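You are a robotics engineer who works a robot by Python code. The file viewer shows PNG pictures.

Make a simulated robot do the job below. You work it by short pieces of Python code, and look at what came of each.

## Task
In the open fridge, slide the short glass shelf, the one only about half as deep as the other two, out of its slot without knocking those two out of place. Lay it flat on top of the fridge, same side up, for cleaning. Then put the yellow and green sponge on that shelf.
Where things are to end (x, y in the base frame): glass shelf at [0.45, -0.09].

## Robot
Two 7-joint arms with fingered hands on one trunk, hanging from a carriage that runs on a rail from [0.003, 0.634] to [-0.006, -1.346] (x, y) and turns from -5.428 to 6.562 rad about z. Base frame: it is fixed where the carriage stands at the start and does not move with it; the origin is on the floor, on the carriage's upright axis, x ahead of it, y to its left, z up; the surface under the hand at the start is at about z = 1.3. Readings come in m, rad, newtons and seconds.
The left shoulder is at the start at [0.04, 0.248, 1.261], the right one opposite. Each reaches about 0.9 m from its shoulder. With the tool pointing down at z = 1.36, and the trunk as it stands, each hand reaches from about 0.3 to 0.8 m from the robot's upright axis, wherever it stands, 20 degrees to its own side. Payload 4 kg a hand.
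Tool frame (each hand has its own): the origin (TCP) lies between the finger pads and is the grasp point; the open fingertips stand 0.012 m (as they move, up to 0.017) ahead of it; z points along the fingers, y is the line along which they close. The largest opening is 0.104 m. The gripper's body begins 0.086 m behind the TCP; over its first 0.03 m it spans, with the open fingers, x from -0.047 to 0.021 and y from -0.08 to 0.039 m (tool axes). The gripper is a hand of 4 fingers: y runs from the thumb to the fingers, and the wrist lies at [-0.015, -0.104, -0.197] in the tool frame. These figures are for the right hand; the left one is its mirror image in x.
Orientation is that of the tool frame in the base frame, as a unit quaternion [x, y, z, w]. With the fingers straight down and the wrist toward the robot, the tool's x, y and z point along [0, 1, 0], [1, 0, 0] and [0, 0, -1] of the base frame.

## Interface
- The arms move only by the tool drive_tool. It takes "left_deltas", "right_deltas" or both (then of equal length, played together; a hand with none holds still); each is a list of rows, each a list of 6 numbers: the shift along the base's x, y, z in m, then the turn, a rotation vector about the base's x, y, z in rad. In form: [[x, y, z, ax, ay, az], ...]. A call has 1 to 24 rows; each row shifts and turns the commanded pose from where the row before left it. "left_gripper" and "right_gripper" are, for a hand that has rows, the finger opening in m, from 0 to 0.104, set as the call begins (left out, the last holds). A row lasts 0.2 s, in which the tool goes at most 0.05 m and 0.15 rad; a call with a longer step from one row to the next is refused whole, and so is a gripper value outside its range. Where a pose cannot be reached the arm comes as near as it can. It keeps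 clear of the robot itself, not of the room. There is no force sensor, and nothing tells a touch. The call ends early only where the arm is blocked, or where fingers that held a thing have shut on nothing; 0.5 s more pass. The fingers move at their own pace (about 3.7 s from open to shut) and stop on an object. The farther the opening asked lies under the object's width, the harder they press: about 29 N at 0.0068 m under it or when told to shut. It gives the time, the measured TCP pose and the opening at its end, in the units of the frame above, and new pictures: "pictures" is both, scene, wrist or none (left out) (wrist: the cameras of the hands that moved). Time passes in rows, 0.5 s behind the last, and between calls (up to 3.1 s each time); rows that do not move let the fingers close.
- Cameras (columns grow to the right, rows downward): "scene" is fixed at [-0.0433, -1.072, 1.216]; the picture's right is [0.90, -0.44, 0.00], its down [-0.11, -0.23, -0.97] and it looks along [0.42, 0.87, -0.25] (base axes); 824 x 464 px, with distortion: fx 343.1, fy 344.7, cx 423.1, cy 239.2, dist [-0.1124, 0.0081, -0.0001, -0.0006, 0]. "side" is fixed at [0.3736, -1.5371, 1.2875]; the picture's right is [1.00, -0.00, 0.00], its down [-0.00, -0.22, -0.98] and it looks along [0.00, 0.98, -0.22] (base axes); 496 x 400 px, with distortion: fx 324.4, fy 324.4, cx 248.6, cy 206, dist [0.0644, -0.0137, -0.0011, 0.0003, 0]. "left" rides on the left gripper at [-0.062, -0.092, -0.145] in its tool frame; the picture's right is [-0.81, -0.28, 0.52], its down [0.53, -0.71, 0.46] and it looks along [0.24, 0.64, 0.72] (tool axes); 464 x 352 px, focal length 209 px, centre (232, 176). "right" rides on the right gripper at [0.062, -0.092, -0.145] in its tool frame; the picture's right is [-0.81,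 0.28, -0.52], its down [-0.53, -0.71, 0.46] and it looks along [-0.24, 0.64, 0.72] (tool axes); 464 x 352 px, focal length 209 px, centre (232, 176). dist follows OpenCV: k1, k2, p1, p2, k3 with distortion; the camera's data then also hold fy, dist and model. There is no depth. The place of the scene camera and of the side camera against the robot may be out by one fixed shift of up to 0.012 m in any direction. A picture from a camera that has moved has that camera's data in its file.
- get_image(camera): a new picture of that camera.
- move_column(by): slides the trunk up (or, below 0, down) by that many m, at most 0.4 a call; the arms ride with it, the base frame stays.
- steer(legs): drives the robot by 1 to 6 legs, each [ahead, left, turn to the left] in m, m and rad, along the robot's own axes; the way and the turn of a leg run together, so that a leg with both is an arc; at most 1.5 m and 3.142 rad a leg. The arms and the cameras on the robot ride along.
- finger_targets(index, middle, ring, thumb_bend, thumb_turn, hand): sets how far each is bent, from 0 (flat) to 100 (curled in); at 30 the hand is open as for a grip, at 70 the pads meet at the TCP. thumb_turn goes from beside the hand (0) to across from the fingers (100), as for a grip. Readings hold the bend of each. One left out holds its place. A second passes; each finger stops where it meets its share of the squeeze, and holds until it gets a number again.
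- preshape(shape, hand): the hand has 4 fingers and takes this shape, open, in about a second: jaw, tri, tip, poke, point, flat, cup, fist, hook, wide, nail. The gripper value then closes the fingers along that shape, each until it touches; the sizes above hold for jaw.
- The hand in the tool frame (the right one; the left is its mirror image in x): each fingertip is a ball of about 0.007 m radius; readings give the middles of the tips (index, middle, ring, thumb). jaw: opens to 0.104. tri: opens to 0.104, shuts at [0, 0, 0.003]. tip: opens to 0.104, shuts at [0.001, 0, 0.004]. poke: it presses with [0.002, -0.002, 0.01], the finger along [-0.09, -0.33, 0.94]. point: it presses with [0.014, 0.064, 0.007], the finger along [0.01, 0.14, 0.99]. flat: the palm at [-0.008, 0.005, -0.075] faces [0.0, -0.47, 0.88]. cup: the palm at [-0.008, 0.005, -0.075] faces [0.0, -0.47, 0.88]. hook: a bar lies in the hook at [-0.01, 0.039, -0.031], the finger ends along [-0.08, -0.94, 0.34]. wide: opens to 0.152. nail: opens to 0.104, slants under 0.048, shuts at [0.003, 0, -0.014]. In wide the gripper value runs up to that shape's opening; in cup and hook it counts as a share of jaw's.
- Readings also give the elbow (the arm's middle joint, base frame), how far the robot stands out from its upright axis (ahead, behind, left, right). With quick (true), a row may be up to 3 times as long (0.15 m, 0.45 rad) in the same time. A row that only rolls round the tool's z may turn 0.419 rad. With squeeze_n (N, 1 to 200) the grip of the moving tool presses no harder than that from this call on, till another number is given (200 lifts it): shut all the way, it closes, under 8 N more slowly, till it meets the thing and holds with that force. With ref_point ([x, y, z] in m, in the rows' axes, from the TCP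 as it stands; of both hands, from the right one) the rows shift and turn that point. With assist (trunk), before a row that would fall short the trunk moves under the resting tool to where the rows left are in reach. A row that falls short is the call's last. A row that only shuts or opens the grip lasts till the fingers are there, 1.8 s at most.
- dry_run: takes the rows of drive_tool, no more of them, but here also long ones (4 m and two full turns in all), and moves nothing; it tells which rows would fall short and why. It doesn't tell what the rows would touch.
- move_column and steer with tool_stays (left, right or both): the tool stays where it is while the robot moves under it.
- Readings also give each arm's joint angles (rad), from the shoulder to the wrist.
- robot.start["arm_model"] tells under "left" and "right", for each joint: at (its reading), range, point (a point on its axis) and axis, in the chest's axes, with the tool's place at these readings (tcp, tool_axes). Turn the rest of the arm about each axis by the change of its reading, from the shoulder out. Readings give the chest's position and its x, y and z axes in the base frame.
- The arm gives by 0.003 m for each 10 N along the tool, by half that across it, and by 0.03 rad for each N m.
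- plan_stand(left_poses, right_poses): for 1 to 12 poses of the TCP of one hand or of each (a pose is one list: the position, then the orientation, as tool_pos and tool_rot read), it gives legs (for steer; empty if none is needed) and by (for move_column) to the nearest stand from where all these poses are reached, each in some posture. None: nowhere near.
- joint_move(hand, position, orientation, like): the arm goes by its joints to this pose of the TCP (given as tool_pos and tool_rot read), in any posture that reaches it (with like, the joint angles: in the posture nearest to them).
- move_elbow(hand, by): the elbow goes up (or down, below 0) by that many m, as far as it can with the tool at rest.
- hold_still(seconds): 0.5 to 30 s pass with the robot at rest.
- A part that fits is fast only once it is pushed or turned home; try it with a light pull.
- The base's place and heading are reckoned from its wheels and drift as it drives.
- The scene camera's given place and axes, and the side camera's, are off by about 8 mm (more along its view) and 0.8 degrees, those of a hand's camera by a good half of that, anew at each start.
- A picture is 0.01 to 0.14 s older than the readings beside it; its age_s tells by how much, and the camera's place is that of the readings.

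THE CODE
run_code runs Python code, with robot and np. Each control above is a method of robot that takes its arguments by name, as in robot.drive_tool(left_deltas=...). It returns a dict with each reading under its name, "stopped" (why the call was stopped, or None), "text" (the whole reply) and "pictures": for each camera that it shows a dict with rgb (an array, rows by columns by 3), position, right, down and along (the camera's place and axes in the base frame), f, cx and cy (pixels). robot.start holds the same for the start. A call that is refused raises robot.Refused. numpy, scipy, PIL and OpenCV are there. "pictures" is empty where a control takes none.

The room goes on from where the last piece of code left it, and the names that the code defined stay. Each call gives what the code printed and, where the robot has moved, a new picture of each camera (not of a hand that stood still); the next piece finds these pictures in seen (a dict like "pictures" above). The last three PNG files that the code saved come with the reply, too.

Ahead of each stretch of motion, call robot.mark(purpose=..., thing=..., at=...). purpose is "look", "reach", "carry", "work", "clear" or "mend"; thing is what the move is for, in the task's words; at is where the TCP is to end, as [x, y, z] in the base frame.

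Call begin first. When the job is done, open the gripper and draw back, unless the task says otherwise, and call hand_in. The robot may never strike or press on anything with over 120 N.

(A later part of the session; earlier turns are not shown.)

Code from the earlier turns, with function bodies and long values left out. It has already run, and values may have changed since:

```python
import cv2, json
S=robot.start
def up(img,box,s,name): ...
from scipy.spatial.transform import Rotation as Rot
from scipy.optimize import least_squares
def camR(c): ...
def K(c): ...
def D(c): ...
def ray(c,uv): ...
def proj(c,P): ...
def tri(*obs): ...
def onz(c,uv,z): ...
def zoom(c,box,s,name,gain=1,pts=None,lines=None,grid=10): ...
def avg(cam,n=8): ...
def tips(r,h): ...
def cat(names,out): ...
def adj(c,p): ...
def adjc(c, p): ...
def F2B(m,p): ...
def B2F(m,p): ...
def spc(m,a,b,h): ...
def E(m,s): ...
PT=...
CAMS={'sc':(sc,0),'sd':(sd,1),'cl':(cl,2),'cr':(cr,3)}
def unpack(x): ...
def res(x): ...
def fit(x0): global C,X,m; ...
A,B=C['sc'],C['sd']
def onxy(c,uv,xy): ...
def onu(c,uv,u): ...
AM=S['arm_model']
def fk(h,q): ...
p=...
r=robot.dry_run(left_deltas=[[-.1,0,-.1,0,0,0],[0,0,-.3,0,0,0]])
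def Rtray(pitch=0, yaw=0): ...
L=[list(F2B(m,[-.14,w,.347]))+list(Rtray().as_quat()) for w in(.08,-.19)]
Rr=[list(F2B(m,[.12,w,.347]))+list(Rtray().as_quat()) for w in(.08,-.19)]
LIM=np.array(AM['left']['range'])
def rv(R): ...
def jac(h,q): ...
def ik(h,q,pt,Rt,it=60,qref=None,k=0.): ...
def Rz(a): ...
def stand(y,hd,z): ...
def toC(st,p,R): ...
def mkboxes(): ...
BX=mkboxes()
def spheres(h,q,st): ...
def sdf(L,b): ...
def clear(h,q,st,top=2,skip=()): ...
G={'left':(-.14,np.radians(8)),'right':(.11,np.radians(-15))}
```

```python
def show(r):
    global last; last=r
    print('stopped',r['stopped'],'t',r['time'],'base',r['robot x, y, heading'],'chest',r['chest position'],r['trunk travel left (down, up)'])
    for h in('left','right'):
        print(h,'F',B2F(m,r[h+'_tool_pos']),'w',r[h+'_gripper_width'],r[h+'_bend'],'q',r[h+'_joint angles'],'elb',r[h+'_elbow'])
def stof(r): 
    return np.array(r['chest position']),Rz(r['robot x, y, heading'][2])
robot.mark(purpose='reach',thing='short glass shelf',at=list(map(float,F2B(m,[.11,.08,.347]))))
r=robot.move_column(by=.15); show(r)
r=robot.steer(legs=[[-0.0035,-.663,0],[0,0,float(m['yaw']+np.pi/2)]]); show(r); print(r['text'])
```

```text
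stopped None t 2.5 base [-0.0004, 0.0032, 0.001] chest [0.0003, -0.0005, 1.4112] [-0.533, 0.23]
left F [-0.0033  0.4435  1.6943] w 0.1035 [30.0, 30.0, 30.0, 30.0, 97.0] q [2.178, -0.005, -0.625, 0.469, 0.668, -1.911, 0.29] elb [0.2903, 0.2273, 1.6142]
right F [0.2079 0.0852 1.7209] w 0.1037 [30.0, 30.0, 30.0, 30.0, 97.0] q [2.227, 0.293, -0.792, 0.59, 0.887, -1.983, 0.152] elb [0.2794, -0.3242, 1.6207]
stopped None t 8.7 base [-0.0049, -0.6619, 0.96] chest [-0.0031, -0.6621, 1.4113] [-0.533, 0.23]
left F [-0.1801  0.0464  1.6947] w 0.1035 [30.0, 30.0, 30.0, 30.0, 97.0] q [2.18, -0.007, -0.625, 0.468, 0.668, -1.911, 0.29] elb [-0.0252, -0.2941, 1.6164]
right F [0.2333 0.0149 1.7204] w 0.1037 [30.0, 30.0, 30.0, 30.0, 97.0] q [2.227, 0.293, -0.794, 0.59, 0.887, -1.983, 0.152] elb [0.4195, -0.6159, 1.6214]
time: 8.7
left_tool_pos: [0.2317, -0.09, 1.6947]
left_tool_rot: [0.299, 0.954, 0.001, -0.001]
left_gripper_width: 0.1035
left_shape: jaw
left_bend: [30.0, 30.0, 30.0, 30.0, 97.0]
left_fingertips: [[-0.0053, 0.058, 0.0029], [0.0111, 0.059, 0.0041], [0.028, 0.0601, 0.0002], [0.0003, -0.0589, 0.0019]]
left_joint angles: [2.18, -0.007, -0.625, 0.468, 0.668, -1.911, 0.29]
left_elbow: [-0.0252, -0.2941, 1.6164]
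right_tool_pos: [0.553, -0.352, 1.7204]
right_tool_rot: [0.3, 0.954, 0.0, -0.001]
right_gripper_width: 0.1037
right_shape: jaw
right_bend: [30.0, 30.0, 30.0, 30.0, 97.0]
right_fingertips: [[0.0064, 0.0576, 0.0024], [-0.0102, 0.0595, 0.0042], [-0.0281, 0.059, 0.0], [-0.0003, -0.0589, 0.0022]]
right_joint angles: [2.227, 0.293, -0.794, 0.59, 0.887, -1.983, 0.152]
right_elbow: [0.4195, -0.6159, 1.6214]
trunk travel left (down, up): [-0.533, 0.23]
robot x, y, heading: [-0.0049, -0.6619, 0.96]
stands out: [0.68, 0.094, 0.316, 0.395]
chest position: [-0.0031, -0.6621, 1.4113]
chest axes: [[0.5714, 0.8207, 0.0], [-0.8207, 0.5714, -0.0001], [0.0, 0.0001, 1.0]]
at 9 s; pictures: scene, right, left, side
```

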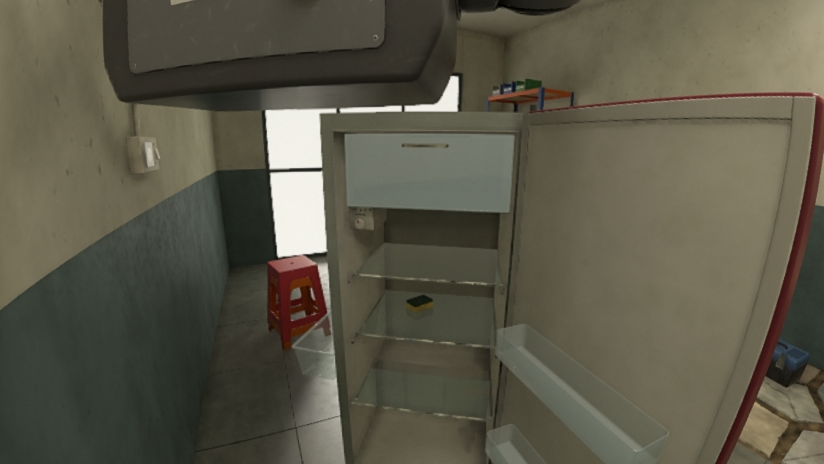

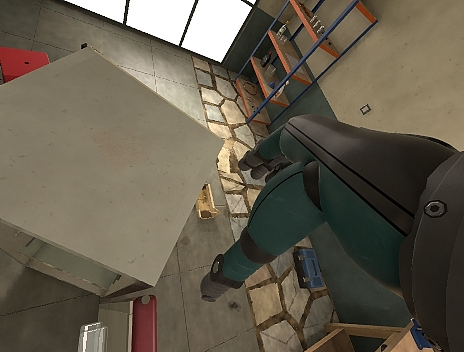

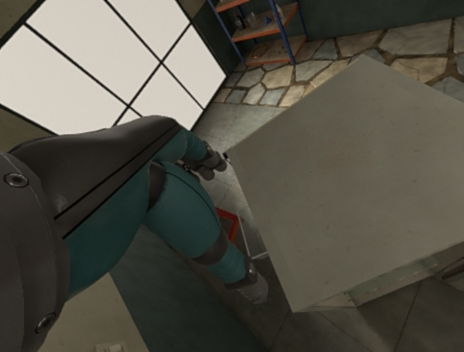

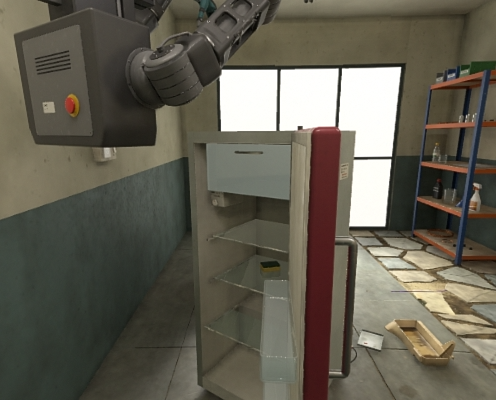

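```python
cl1=avg('left',5); cr1=avg('right',5)
def edges():
    Wo,Wi,Dp,H,Ws=m['Wo'],m['Wi'],m['Dp'],m['H'],m['Ws']; L=[]
    def loop(P):
        P=F2B(m,P)
        for i in range(4): L.append((P[i],P[(i+1)%4]))
    loop([[-Wo,0,H],[Wo,0,H],[Wo,Dp,H],[-Wo,Dp,H]]); loop([[-Wi,0,m['zt']],[Wi,0,m['zt']],[Wi,0,.09],[-Wi,0,.09]])
    for z,a,b in[(m['z1'],m['wf'],m['wb']),(m['z2'],m['wf'],m['wb']),(m['z3'],m['w3f'],m['w3b'])]: loop([[-Ws,a,z],[Ws,a,z],[Ws,b,z],[-Ws,b,z]])
    return L
def hc(c,h): return adjc(c,X[12:18] if h=='left' else X[18:24])
def corners(): return np.array([a for a,b in edges()])
zoom(hc(cr1,'right'),(0,30,260,352),4,'a.png',1.4,pts=corners()[:6],grid=20)
zoom(hc(cl1,'left'),(200,40,464,340),4,'b.png',1.6,pts=corners()[:6],grid=20)
print(proj(hc(cr1,'right'),corners()[:6]),proj(hc(cl1,'left'),corners()[:6]))
```

```text
[[-148.1793  151.6706]
 [ 155.0194  286.5693]
 [ 225.6226  140.8199]
 [  89.8039   45.8603]
 [-104.9472  175.3307]
 [ 137.6487  282.2211]] [[292.5177 310.7838]
 [608.519  172.4424]
 [362.6803  53.067 ]
 [225.5998 150.5098]
 [311.6138 304.7112]
 [563.2008 195.3071]]
at 9 s; pictures: a.png, b.png
```

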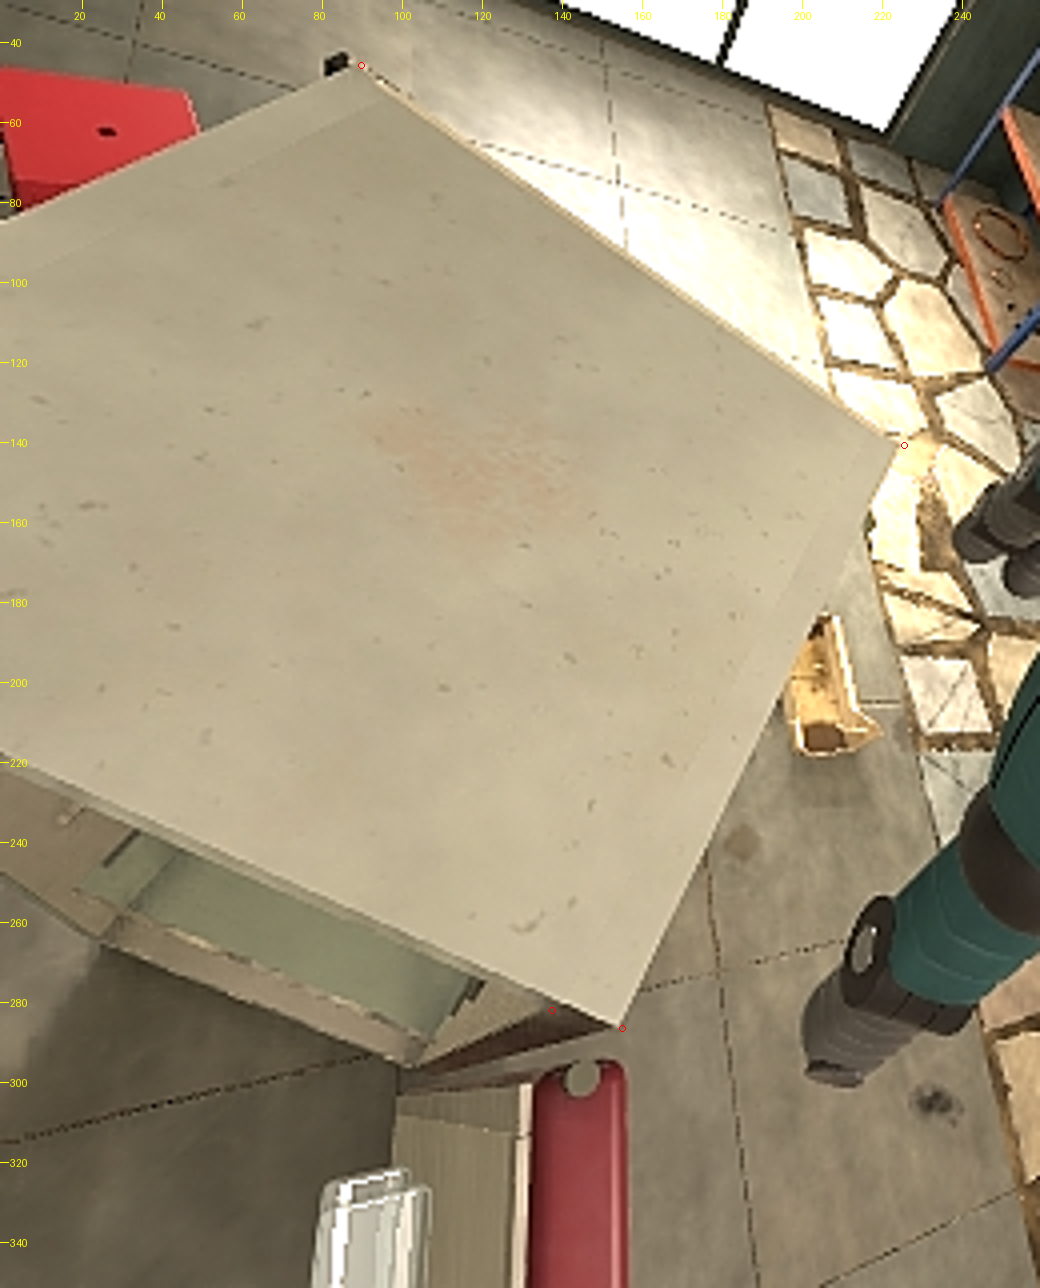

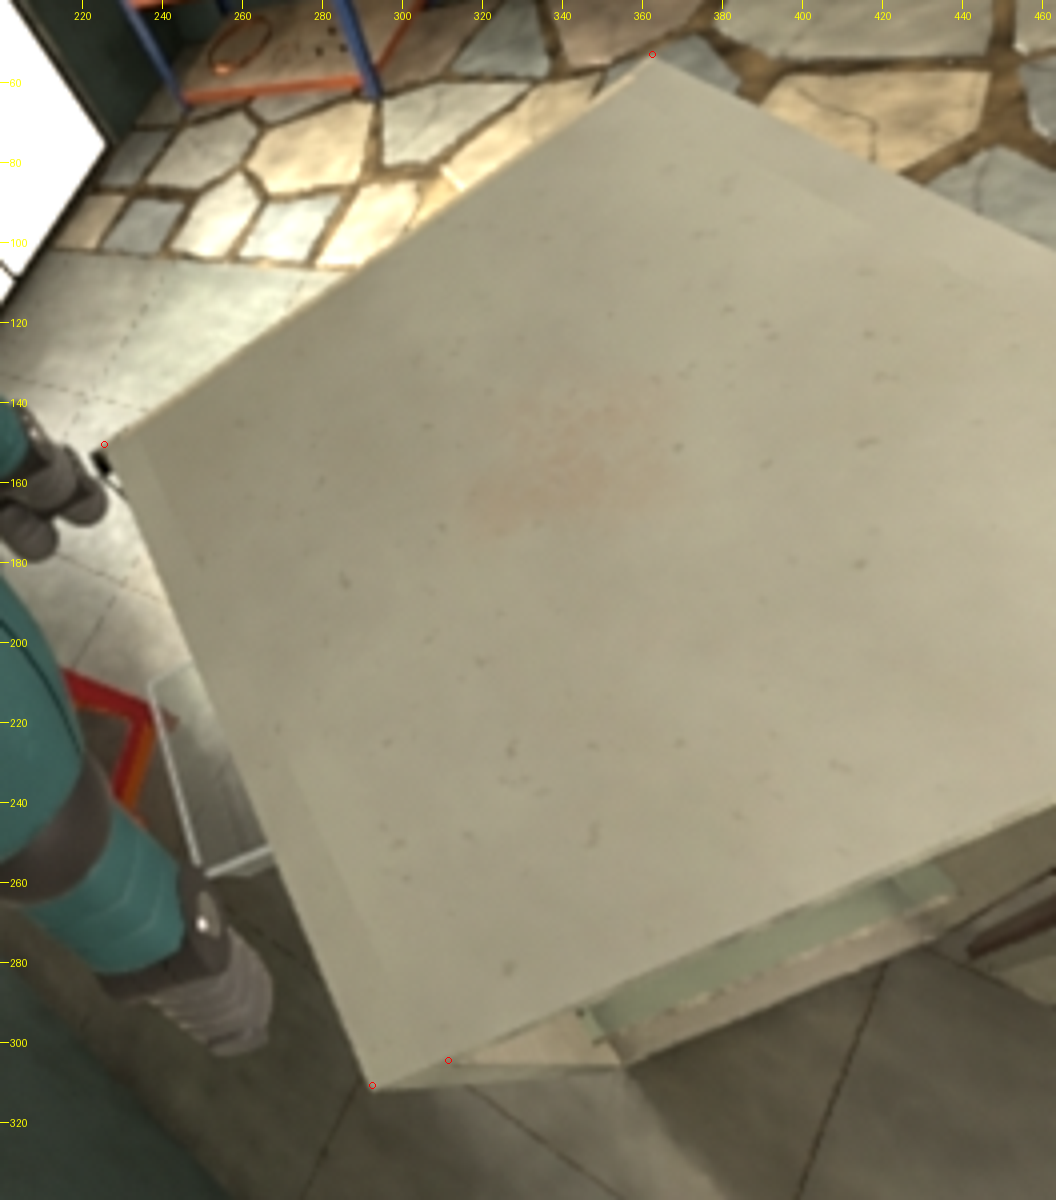

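```python
CAMS['cl1']=(cl1,2); CAMS['cr1']=(cr1,3)
PT+=[('cr1','Wo,0,H',(154.3,286.3)),('cr1','Wo,Dp,H',(224.3,140.5)),('cr1','-Wo,Dp,H',(88.6,46)),('cr1','-Ws,w3f,z3',(17.7,252)),('cr1','Ws,w3f,z3',(106.5,290)),
('cl1','-Wo,0,H',(292.7,312)),('cl1','Wo,Dp,H',(362.7,53.3)),('cl1','-Wo,Dp,H',(225.3,150.8)),('cl1','-Ws,w3f,z3',(350.5,300)),('cl1','Ws,w3f,z3',(438.5,263.5)),('sc','-Wo,0,H',(320,113.3))]
fit(X); BX=mkboxes()
st=stof(last)
def planq(h,q0,q1,st,N=12,marg=.07,extra=None,skip=()):
    Q0=np.linspace(q0,q1,N+1)
    def f(x):
        Q=np.vstack([q0,x.reshape(-1,7),q1]); r=list(np.diff(Q,axis=0).ravel())+list(2*np.diff(Q,2,axis=0).ravel())
        Ps=[]
        for q in Q:
            L,rr,n=spheres(h,q,st); d=np.min([sdf(L,b) for b in BX.values()],0)-rr
            r+=list(12*np.maximum(0,marg-d))+list(5*np.maximum(0,LIM[:,0]+.1-q))+list(5*np.maximum(0,q-LIM[:,1]+.1))
            if extra: r+=list(extra(h,q,L,rr))
            Ps.append(L[-2])
        r+=list(3*np.diff(Ps,axis=0).ravel())
        return np.array(r)
    o=least_squares(f,(Q0[1:-1]).ravel(),max_nfev=25); return np.vstack([q0,o.x.reshape(-1,7),q1])
def ex(h,q,L,rr):
    Lf=B2F(m,L); s=1 if h=='left' else -1
    Lc=(L-st[0])@st[1]
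    solid=sdf(L,(F2B(m,[0,.28,.3]),Rz(m['yaw']),np.array([.29,.28,1.])))-rr
    return np.r_[15*np.maximum(0,.025-(s*(Lc[:,1]+.012)-rr)),3*max(0,q[5]+.6),12*np.maximum(0,.09-solid)]
G={'left':(-.14,np.radians(6)),'right':(.115,np.radians(-12))}
low=(np.r_[st[0][:2],.891],st[1])
QP={}
import time; t0=time.time()
for h in G:
    pt,Rt=toC(low,F2B(m,[G[h][0],-.13,.40]),Rtray(0,G[h][1]).as_matrix())
    q1,e=ik(h,[-.3,0,-.45,1.6,-1.1,-.7,-1.9],pt,Rt)
    Q=planq(h,np.array(last[h+'_joint angles']),q1,st,N=10,extra=ex); QP[h]=Q
    for q in Q: print(h,q.round(2),B2F(m,st[1]@fk(h,q)[0]+st[0]).round(3),clear(h,q,st))
print(time.time()-t0)
```

```text
rms 0.701843716393202 max 2.714903915515758 96
[[-0.0031  0.      0.0118 -0.0089  0.0014 -0.0135]
 [ 0.0021 -0.0016  0.0036 -0.0006  0.0084  0.006 ]
 [ 0.0015  0.0015  0.001  -0.0011  0.0064  0.0058]
 [-0.0017  0.0007 -0.0024 -0.0067  0.0044 -0.0004]]
{'ox': (0.3526, 0.0013), 'oy': (-0.2334, 0.0015), 'yaw': (-0.6082, 0.0029), 'Wo': (0.2806, 0.0012), 'Wi': (0.2461, 0.0014), 'Dp': (0.559, 0.0025), 'H': (1.3002, 0.0015), 'zt': (1.2537, 0.0019), 'z1': (0.808, 0.0036), 'z2': (0.5879, 0.0047), 'z3': (0.3531, 0.0061), 'wf': (0.0983, 0.0032), 'wb': (0.4819, 0.0051), 'w3f': (0.0244, 0.0026), 'w3b': (0.2302, 0.0037), 'Ws': (0.2401, 0.0015), 'wfl': (0.0728, 0.0039), 'zfb': (1.0372, 0.0027), 'zft': (1.2491, 0.0019), 'Wf': (0.2405, 0.0018), 'su': (-0.0595, 0.0016), 'sw': (0.3424, 0.0045), 'sa': (0.8787, 0.0278), 'sl': (0.0457, 0.0012), 'sb': (0.0309, 0.0016), 'sh': (0.0295, 0.0019)}
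left [ 2.18 -0.01 -0.62  0.47  0.67 -1.91  0.29] [-0.18   0.049  1.694] [(0.171, 'wall', 'upper'), (0.352, 'lwall', 'elbow')]
left [ 1.85  0.22 -0.61  0.88  0.55 -1.91  0.03] [-0.279  0.101  1.603] [(0.171, 'wall', 'upper'), (0.256, 'lwall', 'elbow')]
left [ 1.52  0.43 -0.59  1.26  0.43 -1.91 -0.22] [-0.377  0.108  1.492] [(0.171, 'wall', 'upper'), (0.19, 'lwall', 'tip')]
left [ 1.17  0.63 -0.58  1.58  0.29 -1.9  -0.48] [-0.457  0.074  1.38 ] [(0.137, 'lwall', 'cam'), (0.137, 'top', 'cam')]
left [ 0.81  0.79 -0.58  1.82  0.14 -1.87 -0.74] [-0.506  0.02   1.279] [(0.091, 'lwall', 'hand'), (0.091, 'top', 'hand')]
left [ 0.47  0.86 -0.6   1.97 -0.03 -1.8  -1.  ] [-0.504 -0.033  1.177] [(0.076, 'wall', 'elbow'), (0.08, 'lwall', 'wrist')]
left [ 0.21  0.78 -0.62  2.03 -0.2  -1.69 -1.25] [-0.45  -0.064  1.087] [(0.065, 'wall', 'elbow'), (0.092, 'lwall', 'palm')]
left [ 0.    0.63 -0.63  2.02 -0.38 -1.52 -1.48] [-0.384 -0.092  1.011] [(0.066, 'wall', 'elbow'), (0.093, 'lwall', 'kn')]
left [-0.16  0.44 -0.61  1.97 -0.57 -1.3  -1.71] [-0.303 -0.11   0.961] [(0.082, 'wall', 'elbow'), (0.088, 'lwall', 'tip')]
left [-0.29  0.23 -0.58  1.89 -0.76 -1.04 -1.92] [-0.222 -0.118  0.935] [(0.108, 'lwall', 'thumb'), (0.111, 'wall', 'elbow')]
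left [-0.41  0.01 -0.53  1.79 -0.94 -0.77 -2.14] [-0.14 -0.13  0.92] [(0.147, 'wall', 'elbow'), (0.154, 'lwall', 'tip')]
right [ 2.23  0.29 -0.79  0.59  0.89 -1.98  0.15] [0.234 0.016 1.721] [(0.208, 'door', 'upper'), (0.365, 'rwall', 'elbow')]
right [ 1.97  0.23 -0.65  1.02  0.69 -1.92 -0.09] [0.155 0.049 1.687] [(0.187, 'door', 'upper'), (0.286, 'rwall', 'elbow')]
right [ 1.69  0.17 -0.52  1.43  0.5  -1.91 -0.34] [0.095 0.045 1.643] [(0.126, 'door', 'elbow'), (0.206, 'rwall', 'elbow')]
right [ 1.39  0.1  -0.42  1.81  0.33 -1.91 -0.58] [0.066 0.018 1.585] [(0.059, 'door', 'elbow'), (0.148, 'top', 'elbow')]
right [ 1.05  0.05 -0.39  2.14  0.18 -1.91 -0.83] [ 0.067 -0.016  1.499] [(0.063, 'door', 'elbow'), (0.16, 'top', 'elbow')]
right [ 0.68  0.02 -0.42  2.38  0.06 -1.92 -1.07] [ 0.071 -0.058  1.39 ] [(0.075, 'top', 'tip'), (0.105, 'door', 'elbow')]
right [ 0.28  0.04 -0.5   2.45 -0.07 -1.9  -1.31] [ 0.074 -0.104  1.241] [(0.064, 'top', 'tip'), (0.112, 'freezer', 'tip')]
right [ 0.01  0.04 -0.53  2.39 -0.24 -1.73 -1.53] [ 0.083 -0.122  1.143] [(0.134, 'door', 'thumb'), (0.136, 'freezer', 'tip')]
right [-0.19  0.05 -0.53  2.24 -0.44 -1.46 -1.73] [ 0.098 -0.12   1.063] [(0.126, 'door', 'thumb'), (0.14, 'freezer', 'tip')]
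right [-0.33  0.06 -0.5   2.06 -0.66 -1.13 -1.92] [ 0.114 -0.117  0.991] [(0.124, 'door', 'thumb'), (0.153, 'rwall', 'thumb')]
right [-0.44  0.07 -0.44  1.85 -0.89 -0.77 -2.11] [ 0.115 -0.13   0.92 ] [(0.11, 'bin1', 'tip'), (0.142, 'door', 'tip')]
16.699769258499146
at 9 s; pictures: none, as the robot has not moved
```

```python
def planq2(h,Q0,st,marg=.08,extra=None):
    q0,q1=Q0[0],Q0[-1]
    def f(x):
        Q=np.vstack([q0,x.reshape(-1,7),q1]); r=list(np.diff(Q,axis=0).ravel())+list(2*np.diff(Q,2,axis=0).ravel()); Ps=[]
        for q in Q:
            L,rr,n=spheres(h,q,st); d=np.min([sdf(L,b)-(.03 if k=='door' else 0) for k,b in BX.items()],0)-rr
            r+=list(12*np.maximum(0,marg-d))+list(5*np.maximum(0,LIM[:,0]+.12-q))+list(5*np.maximum(0,q-LIM[:,1]+.12))
            if extra: r+=list(extra(h,q,L,rr))
            Ps.append(L[-2])
        r+=list(4*np.diff(Ps,axis=0).ravel())
        return np.array(r)
    o=least_squares(f,(Q0[1:-1]).ravel(),max_nfev=25); return np.vstack([q0,o.x.reshape(-1,7),q1])
def ex2(h,q,L,rr):
    u=B2F(m,L[-2])[0]
    return np.r_[ex(h,q,L,rr),10*max(0,-.27-u)]
t=np.linspace(0,1,11)[:,None]
Ql=QP['right']+(1-t)*(QP['left'][0]-QP['right'][0])+t*(QP['left'][-1]-QP['right'][-1])
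QP['left']=planq2('left',Ql,st,extra=ex2); QP['right']=planq2('right',QP['right'],st,extra=ex2)
from scipy.interpolate import CubicSpline
def q2poses(h,Q,st,n):
    cs=CubicSpline(np.linspace(0,1,len(Q)),Q); out=[]
    for q in cs(np.linspace(0,1,n+1))[1:]:
        p,R,_,_=fk(h,q); out.append((st[1]@p+st[0],st[1]@R))
    return out
def cur(h,r=None):
    r=r or last; return np.array(r[h+'_tool_pos']),Rot.from_quat(r[h+'_tool_rot']).as_matrix()
def rows(p0,poses):
    out=[]; p,R=p0
    for p2,R2 in poses: out.append([float(v) for v in np.r_[p2-p,Rot.from_matrix(R2@R.T).as_rotvec()]]); p,R=p2,R2
    return out
def sim(h,poses,st,q=None,every=1,skip=()):
    q=np.array(last[h+'_joint angles'] if q is None else q)
    for i,(p,R) in enumerate(poses):
        q,e=ik(h,q,*toC(st,p,R))
        if i%every==every-1 or i==len(poses)-1: print(h,i,B2F(m,p).round(3),q.round(2),round(e,3),clear(h,q,st,skip=skip))
    return q
PS={h:q2poses(h,QP[h],st,30) for h in G}
for h in G:
    rw=np.array(rows(cur(h),PS[h])); print(np.linalg.norm(rw[:,:3],axis=1).max(),np.linalg.norm(rw[:,3:],axis=1).max())
    sim(h,PS[h],st,every=2)
```

```text
0.04788200321640627 0.17036781300795886
left 1 [-0.157  0.063  1.668] [ 2.01  0.05 -0.64  0.79  0.7  -1.88  0.14] 0.0 [(0.171, 'wall', 'upper'), (0.296, 'lwall', 'elbow')]
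left 3 [-0.142  0.062  1.636] [ 1.85  0.13 -0.65  1.11  0.73 -1.85  0.02] 0.0 [(0.171, 'wall', 'upper'), (0.248, 'lwall', 'elbow')]
left 5 [-0.133  0.05   1.599] [ 1.7   0.22 -0.67  1.41  0.76 -1.81 -0.09] 0.0 [(0.171, 'wall', 'upper'), (0.213, 'lwall', 'elbow')]
left 7 [-0.13   0.029  1.558] [ 1.56  0.32 -0.69  1.7   0.77 -1.76 -0.19] 0.0 [(0.171, 'wall', 'upper'), (0.197, 'lwall', 'elbow')]
left 9 [-0.131  0.003  1.511] [ 1.43  0.42 -0.72  1.95  0.77 -1.7  -0.27] 0.0 [(0.171, 'wall', 'upper'), (0.198, 'top', 'thumb')]
left 11 [-0.133 -0.028  1.462] [ 1.31  0.53 -0.75  2.17  0.76 -1.65 -0.34] 0.0 [(0.147, 'top', 'tip'), (0.169, 'lwall', 'thumb')]
left 13 [-0.134 -0.059  1.409] [ 1.2   0.63 -0.81  2.34  0.73 -1.6  -0.4 ] 0.0 [(0.097, 'top', 'tip'), (0.138, 'lwall', 'thumb')]
left 15 [-0.135 -0.082  1.332] [ 1.1   0.69 -0.92  2.43  0.69 -1.58 -0.46] 0.0 [(0.059, 'top', 'tip'), (0.109, 'lwall', 'thumb')]
left 17 [-0.137 -0.102  1.241] [ 1.    0.73 -1.07  2.43  0.63 -1.56 -0.53] 0.0 [(0.071, 'top', 'tip'), (0.111, 'lwall', 'thumb')]
left 19 [-0.141 -0.112  1.171] [ 0.94  0.73 -1.22  2.39  0.51 -1.53 -0.6 ] 0.0 [(0.115, 'top', 'thumb'), (0.117, 'lwall', 'thumb')]
left 21 [-0.145 -0.113  1.114] [ 0.89  0.71 -1.37  2.32  0.36 -1.52 -0.66] 0.0 [(0.116, 'lwall', 'thumb'), (0.136, 'freezer', 'tip')]
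left 23 [-0.147 -0.112  1.06 ] [ 0.87  0.67 -1.52  2.21  0.19 -1.51 -0.73] 0.0 [(0.117, 'lwall', 'thumb'), (0.138, 'freezer', 'tip')]
left 25 [-0.15  -0.111  1.011] [ 0.85  0.6  -1.67  2.08  0.03 -1.51 -0.82] 0.0 [(0.119, 'lwall', 'thumb'), (0.15, 'freezer', 'thumb')]
left 27 [-0.149 -0.116  0.966] [ 0.84  0.53 -1.83  1.94 -0.12 -1.51 -0.93] 0.0 [(0.131, 'lwall', 'thumb'), (0.155, 'freezer', 'thumb')]
left 29 [-0.14 -0.13  0.92] [ 0.83  0.45 -2.    1.79 -0.23 -1.49 -1.07] 0.0 [(0.154, 'lwall', 'tip'), (0.171, 'wall', 'upper')]
0.05803058982940315 0.19705308402544858
right 1 [0.175 0.046 1.705] [ 2.11  0.29 -0.84  0.87  0.87 -1.88  0.03] 0.0 [(0.203, 'door', 'upper'), (0.326, 'rwall', 'elbow')]
right 3 [0.125 0.056 1.685] [ 2.    0.32 -0.87  1.15  0.86 -1.78 -0.04] 0.0 [(0.183, 'door', 'upper'), (0.293, 'rwall', 'elbow')]
right 5 [0.088 0.049 1.659] [ 1.9   0.37 -0.9   1.42  0.83 -1.7  -0.07] 0.0 [(0.158, 'door', 'upper'), (0.265, 'rwall', 'elbow')]
right 7 [0.066 0.031 1.624] [ 1.81  0.45 -0.93  1.68  0.79 -1.64 -0.06] 0.0 [(0.129, 'door', 'upper'), (0.245, 'rwall', 'elbow')]
right 9 [0.062 0.01  1.573] [ 1.71  0.55 -0.96  1.93  0.74 -1.61 -0.04] 0.0 [(0.097, 'door', 'upper'), (0.234, 'rwall', 'elbow')]
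right 11 [ 0.068 -0.015  1.507] [ 1.6   0.66 -1.02  2.14  0.69 -1.6  -0.02] 0.0 [(0.066, 'door', 'elbow'), (0.195, 'top', 'thumb')]
right 13 [ 0.072 -0.045  1.435] [ 1.51  0.73 -1.09  2.32  0.65 -1.62 -0.03] 0.0 [(0.041, 'door', 'elbow'), (0.122, 'top', 'tip')]
right 15 [ 0.074 -0.075  1.337] [ 1.41  0.77 -1.22  2.41  0.65 -1.64 -0.07] 0.0 [(0.012, 'door', 'elbow'), (0.044, 'top', 'tip')]
right 17 [ 0.077 -0.11   1.233] [ 1.31  0.76 -1.39  2.43  0.65 -1.65 -0.14] 0.0 [(-0.018, 'door', 'elbow'), (0.067, 'top', 'tip')]
right 19 [ 0.084 -0.127  1.166] [ 1.25  0.74 -1.54  2.39  0.58 -1.66 -0.23] 0.0 [(-0.039, 'door', 'elbow'), (0.129, 'top', 'kn')]
right 21 [ 0.093 -0.128  1.114] [ 1.22  0.7  -1.69  2.32  0.47 -1.65 -0.32] 0.0 [(-0.054, 'door', 'elbow'), (0.141, 'freezer', 'tip')]
right 23 [ 0.1   -0.127  1.063] [ 1.19  0.64 -1.85  2.22  0.34 -1.64 -0.43] 0.0 [(-0.061, 'door', 'elbow'), (0.145, 'freezer', 'tip')]
right 25 [ 0.108 -0.124  1.014] [ 1.17  0.58 -2.    2.11  0.21 -1.62 -0.54] 0.0 [(-0.049, 'door', 'elbow'), (0.161, 'freezer', 'tip')]
right 27 [ 0.113 -0.123  0.968] [ 1.14  0.51 -2.16  1.98  0.09 -1.58 -0.65] 0.0 [(-0.034, 'door', 'elbow'), (0.152, 'bin1', 'tip')]
right 29 [ 0.115 -0.13   0.92 ] [ 1.11  0.43 -2.33  1.85 -0.04 -1.53 -0.75] 0.0 [(-0.017, 'door', 'elbow'), (0.11, 'bin1', 'tip')]
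at 9 s; pictures: none, as the robot has not moved
```

```python
def resample(h2poses,p0s,dl=.04,da=.125,ease=True):
    # common timing for both hands along dense pose lists
    hs=list(h2poses); full={h:[p0s[h]]+list(h2poses[h]) for h in hs}
    c=np.max([np.maximum(np.linalg.norm(np.array(rows(p0s[h],h2poses[h]))[:,:3],axis=1)/dl,np.linalg.norm(np.array(rows(p0s[h],h2poses[h]))[:,3:],axis=1)/da) for h in hs],0)+1e-6
    s=np.r_[0,np.cumsum(c)]; n=max(1,int(np.ceil(s[-1])))
    w=np.ones(n) if not ease else np.r_[.35,.7,np.ones(max(n-2,0)),.7,.35]
    ts=np.minimum(np.cumsum(w)/w.sum()*s[-1],s[-1]); out={}
    from scipy.spatial.transform import Slerp
    for h in hs:
        P=np.array([p for p,R in full[h]]); sl=Slerp(s,Rot.from_matrix([R for p,R in full[h]]))
        out[h]=[(np.array([np.interp(t,s,P[:,k]) for k in range(3)]),sl(t).as_matrix()) for t in ts]
    return out
CMD={h:cur(h) for h in G}
def go(P,**kw):
    a={h+'_deltas':rows(CMD[h],P[h]) for h in P}
    r=robot.drive_tool(**a,**kw); show(r)
    for h in P:
        CMD[h]=P[h][-1] if r['stopped'] is None else cur(h)
        p,R=cur(h); print(h,'err',(p-P[h][-1][0]).round(4),rv(R@P[h][-1][1].T).round(3))
    return r
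P=resample({h:PS[h][:9] for h in G},CMD)
for h in G: sim(h,P[h],st,every=20)
r=go(P)
```

```text
left 12 [-0.13   0.017  1.535] [ 1.49  0.37 -0.71  1.83  0.78 -1.73 -0.23] 0.0 [(0.171, 'wall', 'upper'), (0.198, 'lwall', 'elbow')]
right 12 [0.062 0.021 1.601] [ 1.76  0.5  -0.94  1.81  0.77 -1.62 -0.05] 0.0 [(0.113, 'door', 'upper'), (0.238, 'rwall', 'elbow')]
stopped None t 11.7 base [-0.0049, -0.6619, 0.96] chest [-0.0033, -0.6625, 1.4105] [-0.533, 0.23]
left F [-0.13    0.0143  1.5341] w 0.1035 [30.0, 30.0, 30.0, 30.0, 97.0] q [1.667, 0.511, -0.93, 1.826, 0.951, -1.583, -0.101] elb [-0.1331, -0.1697, 1.4571]
right F [0.0622 0.0194 1.6022] w 0.1037 [30.0, 30.0, 30.0, 30.0, 97.0] q [1.763, 0.501, -0.941, 1.81, 0.77, -1.632, -0.049] elb [0.501, -0.6086, 1.4838]
left err [-0.0011 -0.002  -0.0008] [0.003 0.003 0.002]
right err [-0.0005 -0.001   0.001 ] [-0.002 -0.002 -0.005]
at 12 s; pictures: scene, right, left, side
```

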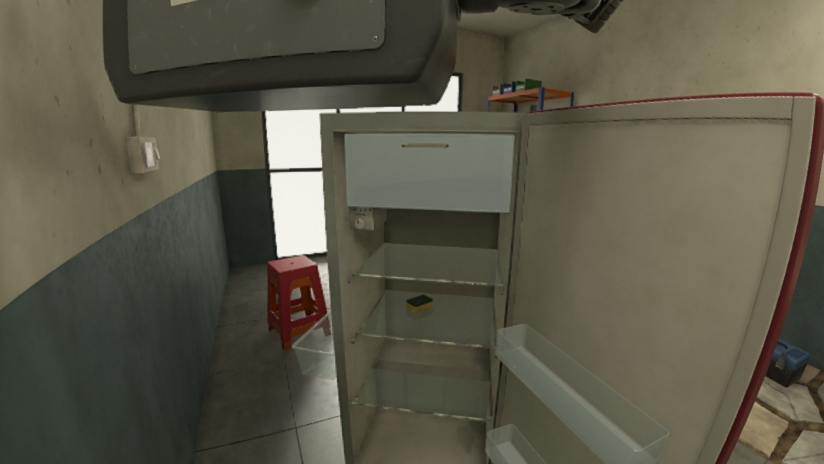

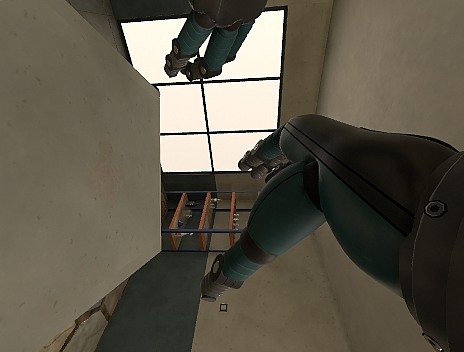

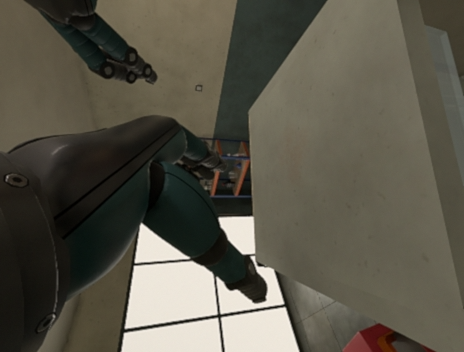

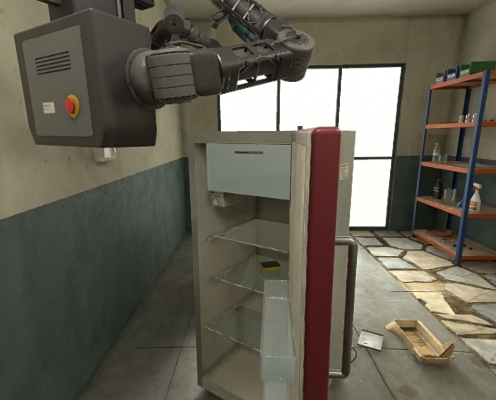

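```python
st=stof(last)
def seg(h,qa,qb,st,other=None,n=20,pr=False):
    o=[];dm=9;dev=0;sink=0
    pa,pb=fk(h,qa)[0],fk(h,qb)[0]
    for q in np.linspace(qa,qb,n+1):
        c=clear(h,q,st,top=3); o+=c
        p=fk(h,q)[0]; t=np.clip((p-pa)@(pb-pa)/((pb-pa)@(pb-pa)),0,1); dev=max(dev,np.linalg.norm(p-pa-t*(pb-pa))); sink=max(sink,min(pa[2],pb[2])-p[2])
        if other is not None:
            L,r,_=spheres(h,q,st); L2,r2,_=spheres('left' if h=='right' else 'right',other,st)
            dm=min(dm,(np.linalg.norm(L[:,None]-L2[None],axis=2)-r[:,None]-r2[None]).min())
        if pr: print(q.round(2),B2F(m,st[1]@p+st[0]).round(3),c[:2])
    best={}
    for d,k,nn in sorted(o): best.setdefault(k,(d,nn))
    return list(best.items())[:3],round(dm,3),round(dev,3),round(sink,3)
for h in G:
    qa=np.array(last[h+'_joint angles']); oth=last[('left' if h=='right' else 'right')+'_joint angles']
    print(h,seg(h,qa,QP[h][-1],st,oth,n=10,pr=True))
    for k in(5,6,7): print(k,QP[h][k].round(2),seg(h,qa,QP[h][k],st,oth),seg(h,QP[h][k],QP[h][-1],st,oth))
```

```text
[ 1.67  0.51 -0.93  1.83  0.95 -1.58 -0.1 ] [-0.129  0.015  1.535] [(0.171, 'wall', 'upper'), (0.219, 'top', 'thumb')]
[ 1.46  0.46 -0.89  1.82  0.76 -1.5  -0.3 ] [-0.119  0.058  1.475] [(0.163, 'top', 'thumb'), (0.171, 'wall', 'upper')]
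[ 1.25  0.41 -0.85  1.82  0.57 -1.42 -0.51] [-0.113  0.088  1.411] [(0.093, 'top', 'tip'), (0.128, 'lwall', 'thumb')]
[ 1.04  0.36 -0.81  1.82  0.38 -1.34 -0.71] [-0.111  0.107  1.343] [(0.02, 'top', 'tip'), (0.06, 'freezer', 'tip')]
[ 0.84  0.31 -0.77  1.81  0.19 -1.26 -0.91] [-0.113  0.112  1.274] [(-0.037, 'top', 'kn'), (-0.016, 'freezer', 'tip')]
[ 0.63  0.26 -0.73  1.81  0.   -1.18 -1.12] [-0.117  0.103  1.206] [(-0.079, 'freezer', 'tip'), (-0.039, 'top', 'hand')]
[ 0.42  0.21 -0.69  1.81 -0.19 -1.09 -1.32] [-0.124  0.08   1.139] [(-0.064, 'freezer', 'tip'), (0.036, 'top', 'hand')]
[ 0.22  0.16 -0.65  1.8  -0.38 -1.01 -1.52] [-0.131  0.045  1.075] [(-0.023, 'freezer', 'tip'), (0.062, 'thermo', 'tip')]
[ 0.01  0.11 -0.61  1.8  -0.57 -0.93 -1.73] [-0.137 -0.003  1.017] [(0.053, 'freezer', 'thumb'), (0.073, 'lwall', 'thumb')]
[-0.2   0.06 -0.57  1.8  -0.76 -0.85 -1.93] [-0.14  -0.062  0.965] [(0.103, 'lwall', 'thumb'), (0.108, 'freezer', 'thumb')]
[-0.41  0.01 -0.53  1.79 -0.94 -0.77 -2.14] [-0.14 -0.13  0.92] [(0.146, 'wall', 'elbow'), (0.154, 'lwall', 'tip')]
left ([('freezer', (-0.079, 'tip')), ('top', (-0.039, 'hand')), ('thermo', (0.062, 'tip'))], np.float64(0.069), np.float64(0.162), 0)
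5 [ 0.72  0.14 -0.47  2.4   0.3  -1.89 -0.97] ([('top', (0.074, 'tip')), ('lwall', (0.122, 'thumb')), ('freezer', (0.138, 'tip'))], np.float64(0.069), np.float64(0.041), 0) ([('top', (-0.03, 'tip')), ('freezer', (0.006, 'tip')), ('lwall', (0.022, 'thumb'))], np.float64(0.173), np.float64(0.109), 0)
6 [ 0.36  0.15 -0.55  2.43  0.15 -1.86 -1.24] ([('top', (0.016, 'tip')), ('freezer', (0.08, 'tip')), ('lwall', (0.1, 'thumb'))], np.float64(0.069), np.float64(0.051), 0) ([('lwall', (0.058, 'thumb')), ('freezer', (0.064, 'tip')), ('top', (0.066, 'tip'))], np.float64(0.236), np.float64(0.076), 0)
7 [ 0.09  0.14 -0.59  2.36 -0.07 -1.69 -1.48] ([('top', (-0.026, 'tip')), ('freezer', (0.031, 'tip')), ('lwall', (0.09, 'thumb'))], np.float64(0.069), np.float64(0.071), 0) ([('lwall', (0.086, 'thumb')), ('freezer', (0.104, 'tip')), ('top', (0.129, 'thumb'))], np.float64(0.297), np.float64(0.049), 0)
[ 1.76  0.5  -0.94  1.81  0.77 -1.63 -0.05] [0.064 0.019 1.602] [(0.113, 'door', 'upper'), (0.239, 'rwall', 'elbow')]
[ 1.54  0.46 -0.89  1.81  0.6  -1.55 -0.25] [0.056 0.063 1.539] [(0.053, 'door', 'elbow'), (0.19, 'rwall', 'elbow')]
[ 1.32  0.41 -0.84  1.82  0.44 -1.46 -0.46] [0.052 0.096 1.47 ] [(-0.007, 'door', 'elbow'), (0.15, 'top', 'fore')]
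[ 1.1   0.37 -0.79  1.82  0.27 -1.37 -0.67] [0.052 0.116 1.397] [(-0.013, 'door', 'elbow'), (0.077, 'top', 'tip')]
[ 0.88  0.33 -0.74  1.83  0.1  -1.29 -0.87] [0.056 0.123 1.322] [(-0.007, 'top', 'tip'), (0.012, 'door', 'elbow')]
[ 0.66  0.28 -0.69  1.83 -0.06 -1.2  -1.08] [0.064 0.115 1.246] [(-0.051, 'freezer', 'tip'), (-0.045, 'top', 'palm')]
[ 0.44  0.24 -0.64  1.83 -0.23 -1.12 -1.28] [0.075 0.093 1.171] [(-0.083, 'freezer', 'tip'), (0.008, 'top', 'hand')]
[ 0.22  0.2  -0.59  1.84 -0.39 -1.03 -1.49] [0.087 0.056 1.099] [(-0.044, 'freezer', 'tip'), (0.092, 'top', 'hand')]
[ 0.    0.15 -0.54  1.84 -0.56 -0.95 -1.7 ] [0.099 0.006 1.032] [(0.037, 'freezer', 'tip'), (0.111, 'rwall', 'thumb')]
[-0.22  0.11 -0.49  1.85 -0.73 -0.86 -1.9 ] [ 0.108 -0.056  0.972] [(0.104, 'freezer', 'thumb'), (0.115, 'door', 'thumb')]
[-0.44  0.07 -0.44  1.85 -0.89 -0.77 -2.11] [ 0.115 -0.13   0.92 ] [(0.11, 'bin1', 'tip'), (0.142, 'door', 'tip')]
right ([('freezer', (-0.083, 'tip')), ('top', (-0.045, 'palm')), ('door', (-0.013, 'elbow'))], np.float64(0.038), np.float64(0.172), 0)
5 [ 0.62 -0.12 -0.43  2.38 -0.19 -1.9  -1.12] ([('door', (0.015, 'elbow')), ('top', (0.076, 'tip')), ('freezer', (0.135, 'tip'))], np.float64(-0.005), np.float64(0.071), 0) ([('top', (-0.022, 'tip')), ('freezer', (0.004, 'tip')), ('door', (0.072, 'thumb'))], np.float64(0.146), np.float64(0.092), 0)
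6 [ 0.2  -0.09 -0.52  2.43 -0.31 -1.89 -1.36] ([('door', (-0.001, 'elbow')), ('top', (0.012, 'tip')), ('freezer', (0.075, 'tip'))], np.float64(0.016), np.float64(0.084), 0) ([('top', (0.067, 'tip')), ('freezer', (0.076, 'tip')), ('door', (0.091, 'thumb'))], np.float64(0.214), np.float64(0.058), 0)
7 [-0.06 -0.05 -0.55  2.36 -0.44 -1.72 -1.58] ([('top', (-0.023, 'tip')), ('door', (-0.009, 'elbow')), ('freezer', (0.029, 'tip'))], np.float64(0.019), np.float64(0.102), 0) ([('door', (0.109, 'thumb')), ('bin1', (0.11, 'tip')), ('freezer', (0.117, 'tip'))], np.float64(0.273), np.float64(0.036), 0)
at 12 s; pictures: none, as the robot has not moved
```

```python
def optvia(h,qa,qb,st,oth,V0,marg=.075):
    L2,r2,_=spheres('left' if h=='right' else 'right',oth,st)
    trunk=(st[0]+[0,0,.25],st[1],np.array([.1,.15,.4]))
    def f(x):
        Q=np.vstack([qa,x.reshape(-1,7),qb]); r=list(.25*np.diff(Q,axis=0).ravel())
        for a,b in zip(Q[:-1],Q[1:]):
            pa,pb=fk(h,a)[0],fk(h,b)[0]
            for q in np.linspace(a,b,11)[1:]:
                L,rr,n=spheres(h,q,st); d=np.min([sdf(L,bx) for k,bx in BX.items()],0)-rr
                r+=list(20*np.maximum(0,marg-d))
                r+=list(20*np.maximum(0,.06-(np.linalg.norm(L[:,None]-L2[None],axis=2)-rr[:,None]-r2[None]).min(1)))
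                r+=list(20*np.maximum(0,.025-(sdf(L,trunk)-rr))[1:])
                p=fk(h,q)[0]; t=np.clip((p-pa)@(pb-pa)/((pb-pa)@(pb-pa)),0,1); r.append(20*max(0,np.linalg.norm(p-pa-t*(pb-pa))-.13))
        return np.array(r)
    V0=np.atleast_2d(V0); n=len(V0); lo,hi=np.tile(LIM[:,0]+.16,n),np.tile(LIM[:,1]-.16,n)
    o=least_squares(f,np.clip(V0.ravel(),lo+1e-3,hi-1e-3),bounds=(lo,hi),max_nfev=40); return o.cost,o.x.reshape(-1,7)
rng=np.random.default_rng(0); VIA={}
for h in G:
    qa=np.array(last[h+'_joint angles']); oth=last['right_joint angles'] if h=='left' else QP['left'][-1]
    sol=sorted([optvia(h,qa,QP[h][-1],st,oth,QP[h][6]+rng.normal(size=7)*.4*(i>0)) for i in range(5)],key=lambda a:a[0])
    for c,V in sol[:3]:
        print(h,round(c,2),V.round(2),B2F(m,st[1]@fk(h,V[0])[0]+st[0]),seg(h,qa,V[0],st,oth),seg(h,V[0],QP[h][-1],st,oth))
    VIA[h]=sol[0][1]
```

```text
left 0.26 [[ 0.46 -0.04 -0.87  2.35  0.6  -1.18 -1.01]] [ 0.1434 -0.2354  1.3494] ([('top', (0.073, 'thumb')), ('door', (0.121, 'tip')), ('freezer', (0.135, 'tip'))], np.float64(0.066), np.float64(0.097), np.float64(0.029)) ([('top', (0.071, 'thumb')), ('freezer', (0.082, 'tip')), ('door', (0.109, 'tip'))], np.float64(0.076), np.float64(0.128), 0)
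left 0.26 [[ 0.46 -0.04 -0.87  2.35  0.6  -1.18 -1.01]] [ 0.1434 -0.2354  1.3494] ([('top', (0.073, 'thumb')), ('door', (0.121, 'tip')), ('freezer', (0.135, 'tip'))], np.float64(0.066), np.float64(0.097), np.float64(0.029)) ([('top', (0.071, 'thumb')), ('freezer', (0.082, 'tip')), ('door', (0.109, 'tip'))], np.float64(0.076), np.float64(0.128), 0)
left 0.26 [[ 0.43 -0.04 -0.83  2.35  0.59 -1.21 -0.94]] [ 0.1307 -0.219   1.3441] ([('top', (0.072, 'thumb')), ('door', (0.123, 'tip')), ('freezer', (0.136, 'thumb'))], np.float64(0.066), np.float64(0.089), np.float64(0.023)) ([('top', (0.067, 'tip')), ('freezer', (0.08, 'tip')), ('door', (0.115, 'tip'))], np.float64(0.095), np.float64(0.121), 0)
right 0.78 [[ 1.49  0.05 -1.83  2.33  0.2  -1.85 -0.32]] [-0.1313 -0.1971  1.246 ] ([('top', (0.051, 'tip')), ('door', (0.073, 'elbow')), ('lwall', (0.103, 'tip'))], np.float64(0.126), np.float64(0.061), 0) ([('top', (0.055, 'thumb')), ('lwall', (0.059, 'tip')), ('freezer', (0.062, 'tip'))], np.float64(0.068), np.float64(0.14), 0)
right 0.78 [[ 1.49  0.04 -1.83  2.33  0.2  -1.85 -0.31]] [-0.1316 -0.1972  1.2459] ([('top', (0.051, 'tip')), ('door', (0.073, 'elbow')), ('lwall', (0.103, 'tip'))], np.float64(0.126), np.float64(0.061), 0) ([('top', (0.055, 'thumb')), ('lwall', (0.059, 'tip')), ('freezer', (0.062, 'tip'))], np.float64(0.068), np.float64(0.14), 0)
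right 0.78 [[ 1.49  0.04 -1.83  2.33  0.2  -1.85 -0.31]] [-0.1315 -0.1972  1.2457] ([('top', (0.051, 'tip')), ('door', (0.073, 'elbow')), ('lwall', (0.103, 'tip'))], np.float64(0.126), np.float64(0.061), 0) ([('top', (0.055, 'thumb')), ('lwall', (0.059, 'tip')), ('freezer', (0.062, 'tip'))], np.float64(0.068), np.float64(0.14), 0)
at 12 s; pictures: none, as the robot has not moved
```

```python
QF={}
for h in G:
    pt,Rt=toC(low,F2B(m,[G[h][0],-.17,.39]),Rtray(0.1,G[h][1]).as_matrix())
    QF[h],e=ik(h,QP[h][-1],pt,Rt,it=80,qref=[-.5,0,-.2,1.8,-1.1,-.7,-1.9],k=.3); print(h,QF[h],e,clear(h,QF[h],st),clear(h,QF[h],low))
def optvia(h,qa,qb,st,oth,V0,marg=.075,wl=1.5):
    L2,r2,_=spheres('left' if h=='right' else 'right',oth,st)
    trunk=(st[0]+[0,0,.25],st[1],np.array([.1,.15,.4]))
    def f(x):
        Q=np.vstack([qa,x.reshape(-1,7),qb]); r=list(.25*np.diff(Q,axis=0).ravel())
        for a,b in zip(Q[:-1],Q[1:]):
            pa,pb=fk(h,a)[0],fk(h,b)[0]; r+=list(wl*(pb-pa))
            for q in np.linspace(a,b,11)[1:]:
                L,rr,n=spheres(h,q,st); d=np.min([sdf(L,bx) for k,bx in BX.items()],0)-rr
                r+=list(20*np.maximum(0,marg-d))
                r+=list(20*np.maximum(0,.07-(np.linalg.norm(L[:,None]-L2[None],axis=2)-rr[:,None]-r2[None]).min(1)))
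                r+=list(20*np.maximum(0,.03-(sdf(L,trunk)-rr))[1:])
                p=fk(h,q)[0]; t=np.clip((p-pa)@(pb-pa)/((pb-pa)@(pb-pa)),0,1); r.append(20*max(0,np.linalg.norm(p-pa-t*(pb-pa))-.14))
        return np.array(r)
    V0=np.atleast_2d(V0); n=len(V0); lo,hi=np.tile(LIM[:,0]+.13,n),np.tile(LIM[:,1]-.13,n)
    o=least_squares(f,np.clip(V0.ravel(),lo+1e-3,hi-1e-3),bounds=(lo,hi),max_nfev=40); return o.cost,o.x.reshape(-1,7)
for h in G:
    qa=np.array(last[h+'_joint angles']); oth=last['right_joint angles'] if h=='left' else QF['left']
    sol=sorted([optvia(h,qa,QF[h],st,oth,V) for V in(VIA[h],QP[h][6])],key=lambda a:a[0])
    for c,V in sol:
        print(h,round(c,2),V.round(2),B2F(m,st[1]@fk(h,V[0])[0]+st[0]),seg(h,qa,V[0],st,oth),seg(h,V[0],QF[h],st,oth))
    VIA[h]=sol[0][1]
```

```text
left [-0.518  -0.0172 -0.5139  1.868  -0.882  -0.7913 -2.2448] 2.665835984225005e-16 [(0.135, 'wall', 'elbow'), (0.186, 'lwall', 'thumb')] [(0.135, 'wall', 'elbow'), (0.185, 'lwall', 'thumb')]
right [-0.5437  0.0521 -0.4236  1.9313 -0.8166 -0.8035 -2.2068] 4.652682298944613e-16 [(0.102, 'bin1', 'tip'), (0.163, 'door', 'thumb')] [(0.09, 'bin2', 'thumb'), (0.128, 'bin1', 'upper')]
left 0.56 [[ 0.35 -0.03 -0.34  2.38  0.62 -1.82 -1.19]] [-0.0699 -0.123   1.2681] ([('top', (0.073, 'tip')), ('freezer', (0.137, 'thumb')), ('lwall', (0.149, 'fore'))], np.float64(0.069), np.float64(0.048), 0) ([('top', (0.069, 'tip')), ('lwall', (0.077, 'thumb')), ('freezer', (0.082, 'tip'))], np.float64(0.232), np.float64(0.092), 0)
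left 0.56 [[ 0.35 -0.03 -0.34  2.38  0.62 -1.82 -1.19]] [-0.0699 -0.123   1.2681] ([('top', (0.073, 'tip')), ('freezer', (0.137, 'thumb')), ('lwall', (0.149, 'fore'))], np.float64(0.069), np.float64(0.048), 0) ([('top', (0.069, 'tip')), ('lwall', (0.077, 'thumb')), ('freezer', (0.082, 'tip'))], np.float64(0.232), np.float64(0.092), 0)
right 0.87 [[ 1.47  0.04 -1.6   2.26  0.66 -1.88 -0.5 ]] [-0.1239 -0.2056  1.2472] ([('top', (0.066, 'tip')), ('door', (0.074, 'elbow')), ('lwall', (0.114, 'tip'))], np.float64(0.104), np.float64(0.056), 0) ([('top', (0.064, 'thumb')), ('lwall', (0.071, 'tip')), ('door', (0.073, 'elbow'))], np.float64(0.077), np.float64(0.146), 0)
right 0.87 [[ 1.47  0.04 -1.6   2.26  0.66 -1.88 -0.5 ]] [-0.1239 -0.2056  1.2472] ([('top', (0.066, 'tip')), ('door', (0.074, 'elbow')), ('lwall', (0.114, 'tip'))], np.float64(0.104), np.float64(0.056), 0) ([('top', (0.064, 'thumb')), ('lwall', (0.071, 'tip')), ('door', (0.073, 'elbow'))], np.float64(0.077), np.float64(0.146), 0)
at 12 s; pictures: none, as the robot has not moved
```

```python
def jm(h,q):
    st=stof(last); p,R,_,_=fk(h,q); p=st[1]@p+st[0]; R=Rot.from_matrix(st[1]@R)
    r=robot.joint_move(hand=h,position=[float(v) for v in p],orientation=[float(v) for v in R.as_quat()],like=[float(v) for v in q]); show(r)
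    CMD[h]=(p,R.as_matrix()) if r['stopped'] is None else cur(h)
    d=np.abs(np.array(r[h+'_joint angles'])-q).max(); print('joint diff',d); return r['stopped'] is None and d<.12
ok=jm('left',VIA['left'][0])
if ok: ok=jm('left',QF['left'])
```

```text
stopped None t 13.6 base [-0.0049, -0.6619, 0.96] chest [-0.0029, -0.6629, 1.4109] [-0.533, 0.23]
left F [-0.0703 -0.1223  1.2688] w 0.1037 [30.0, 30.0, 30.0, 30.0, 97.0] q [1.037, 0.827, -1.002, 2.386, 1.054, -1.068, -0.541] elb [-0.2427, -0.1882, 1.3036]
right F [0.0624 0.0196 1.6024] w 0.1037 [30.0, 30.0, 30.0, 30.0, 97.0] q [1.761, 0.503, -0.941, 1.812, 0.768, -1.632, -0.049] elb [0.5002, -0.6108, 1.4843]
joint diff 0.8607216500461029
at 14 s; pictures: scene, left, side
```

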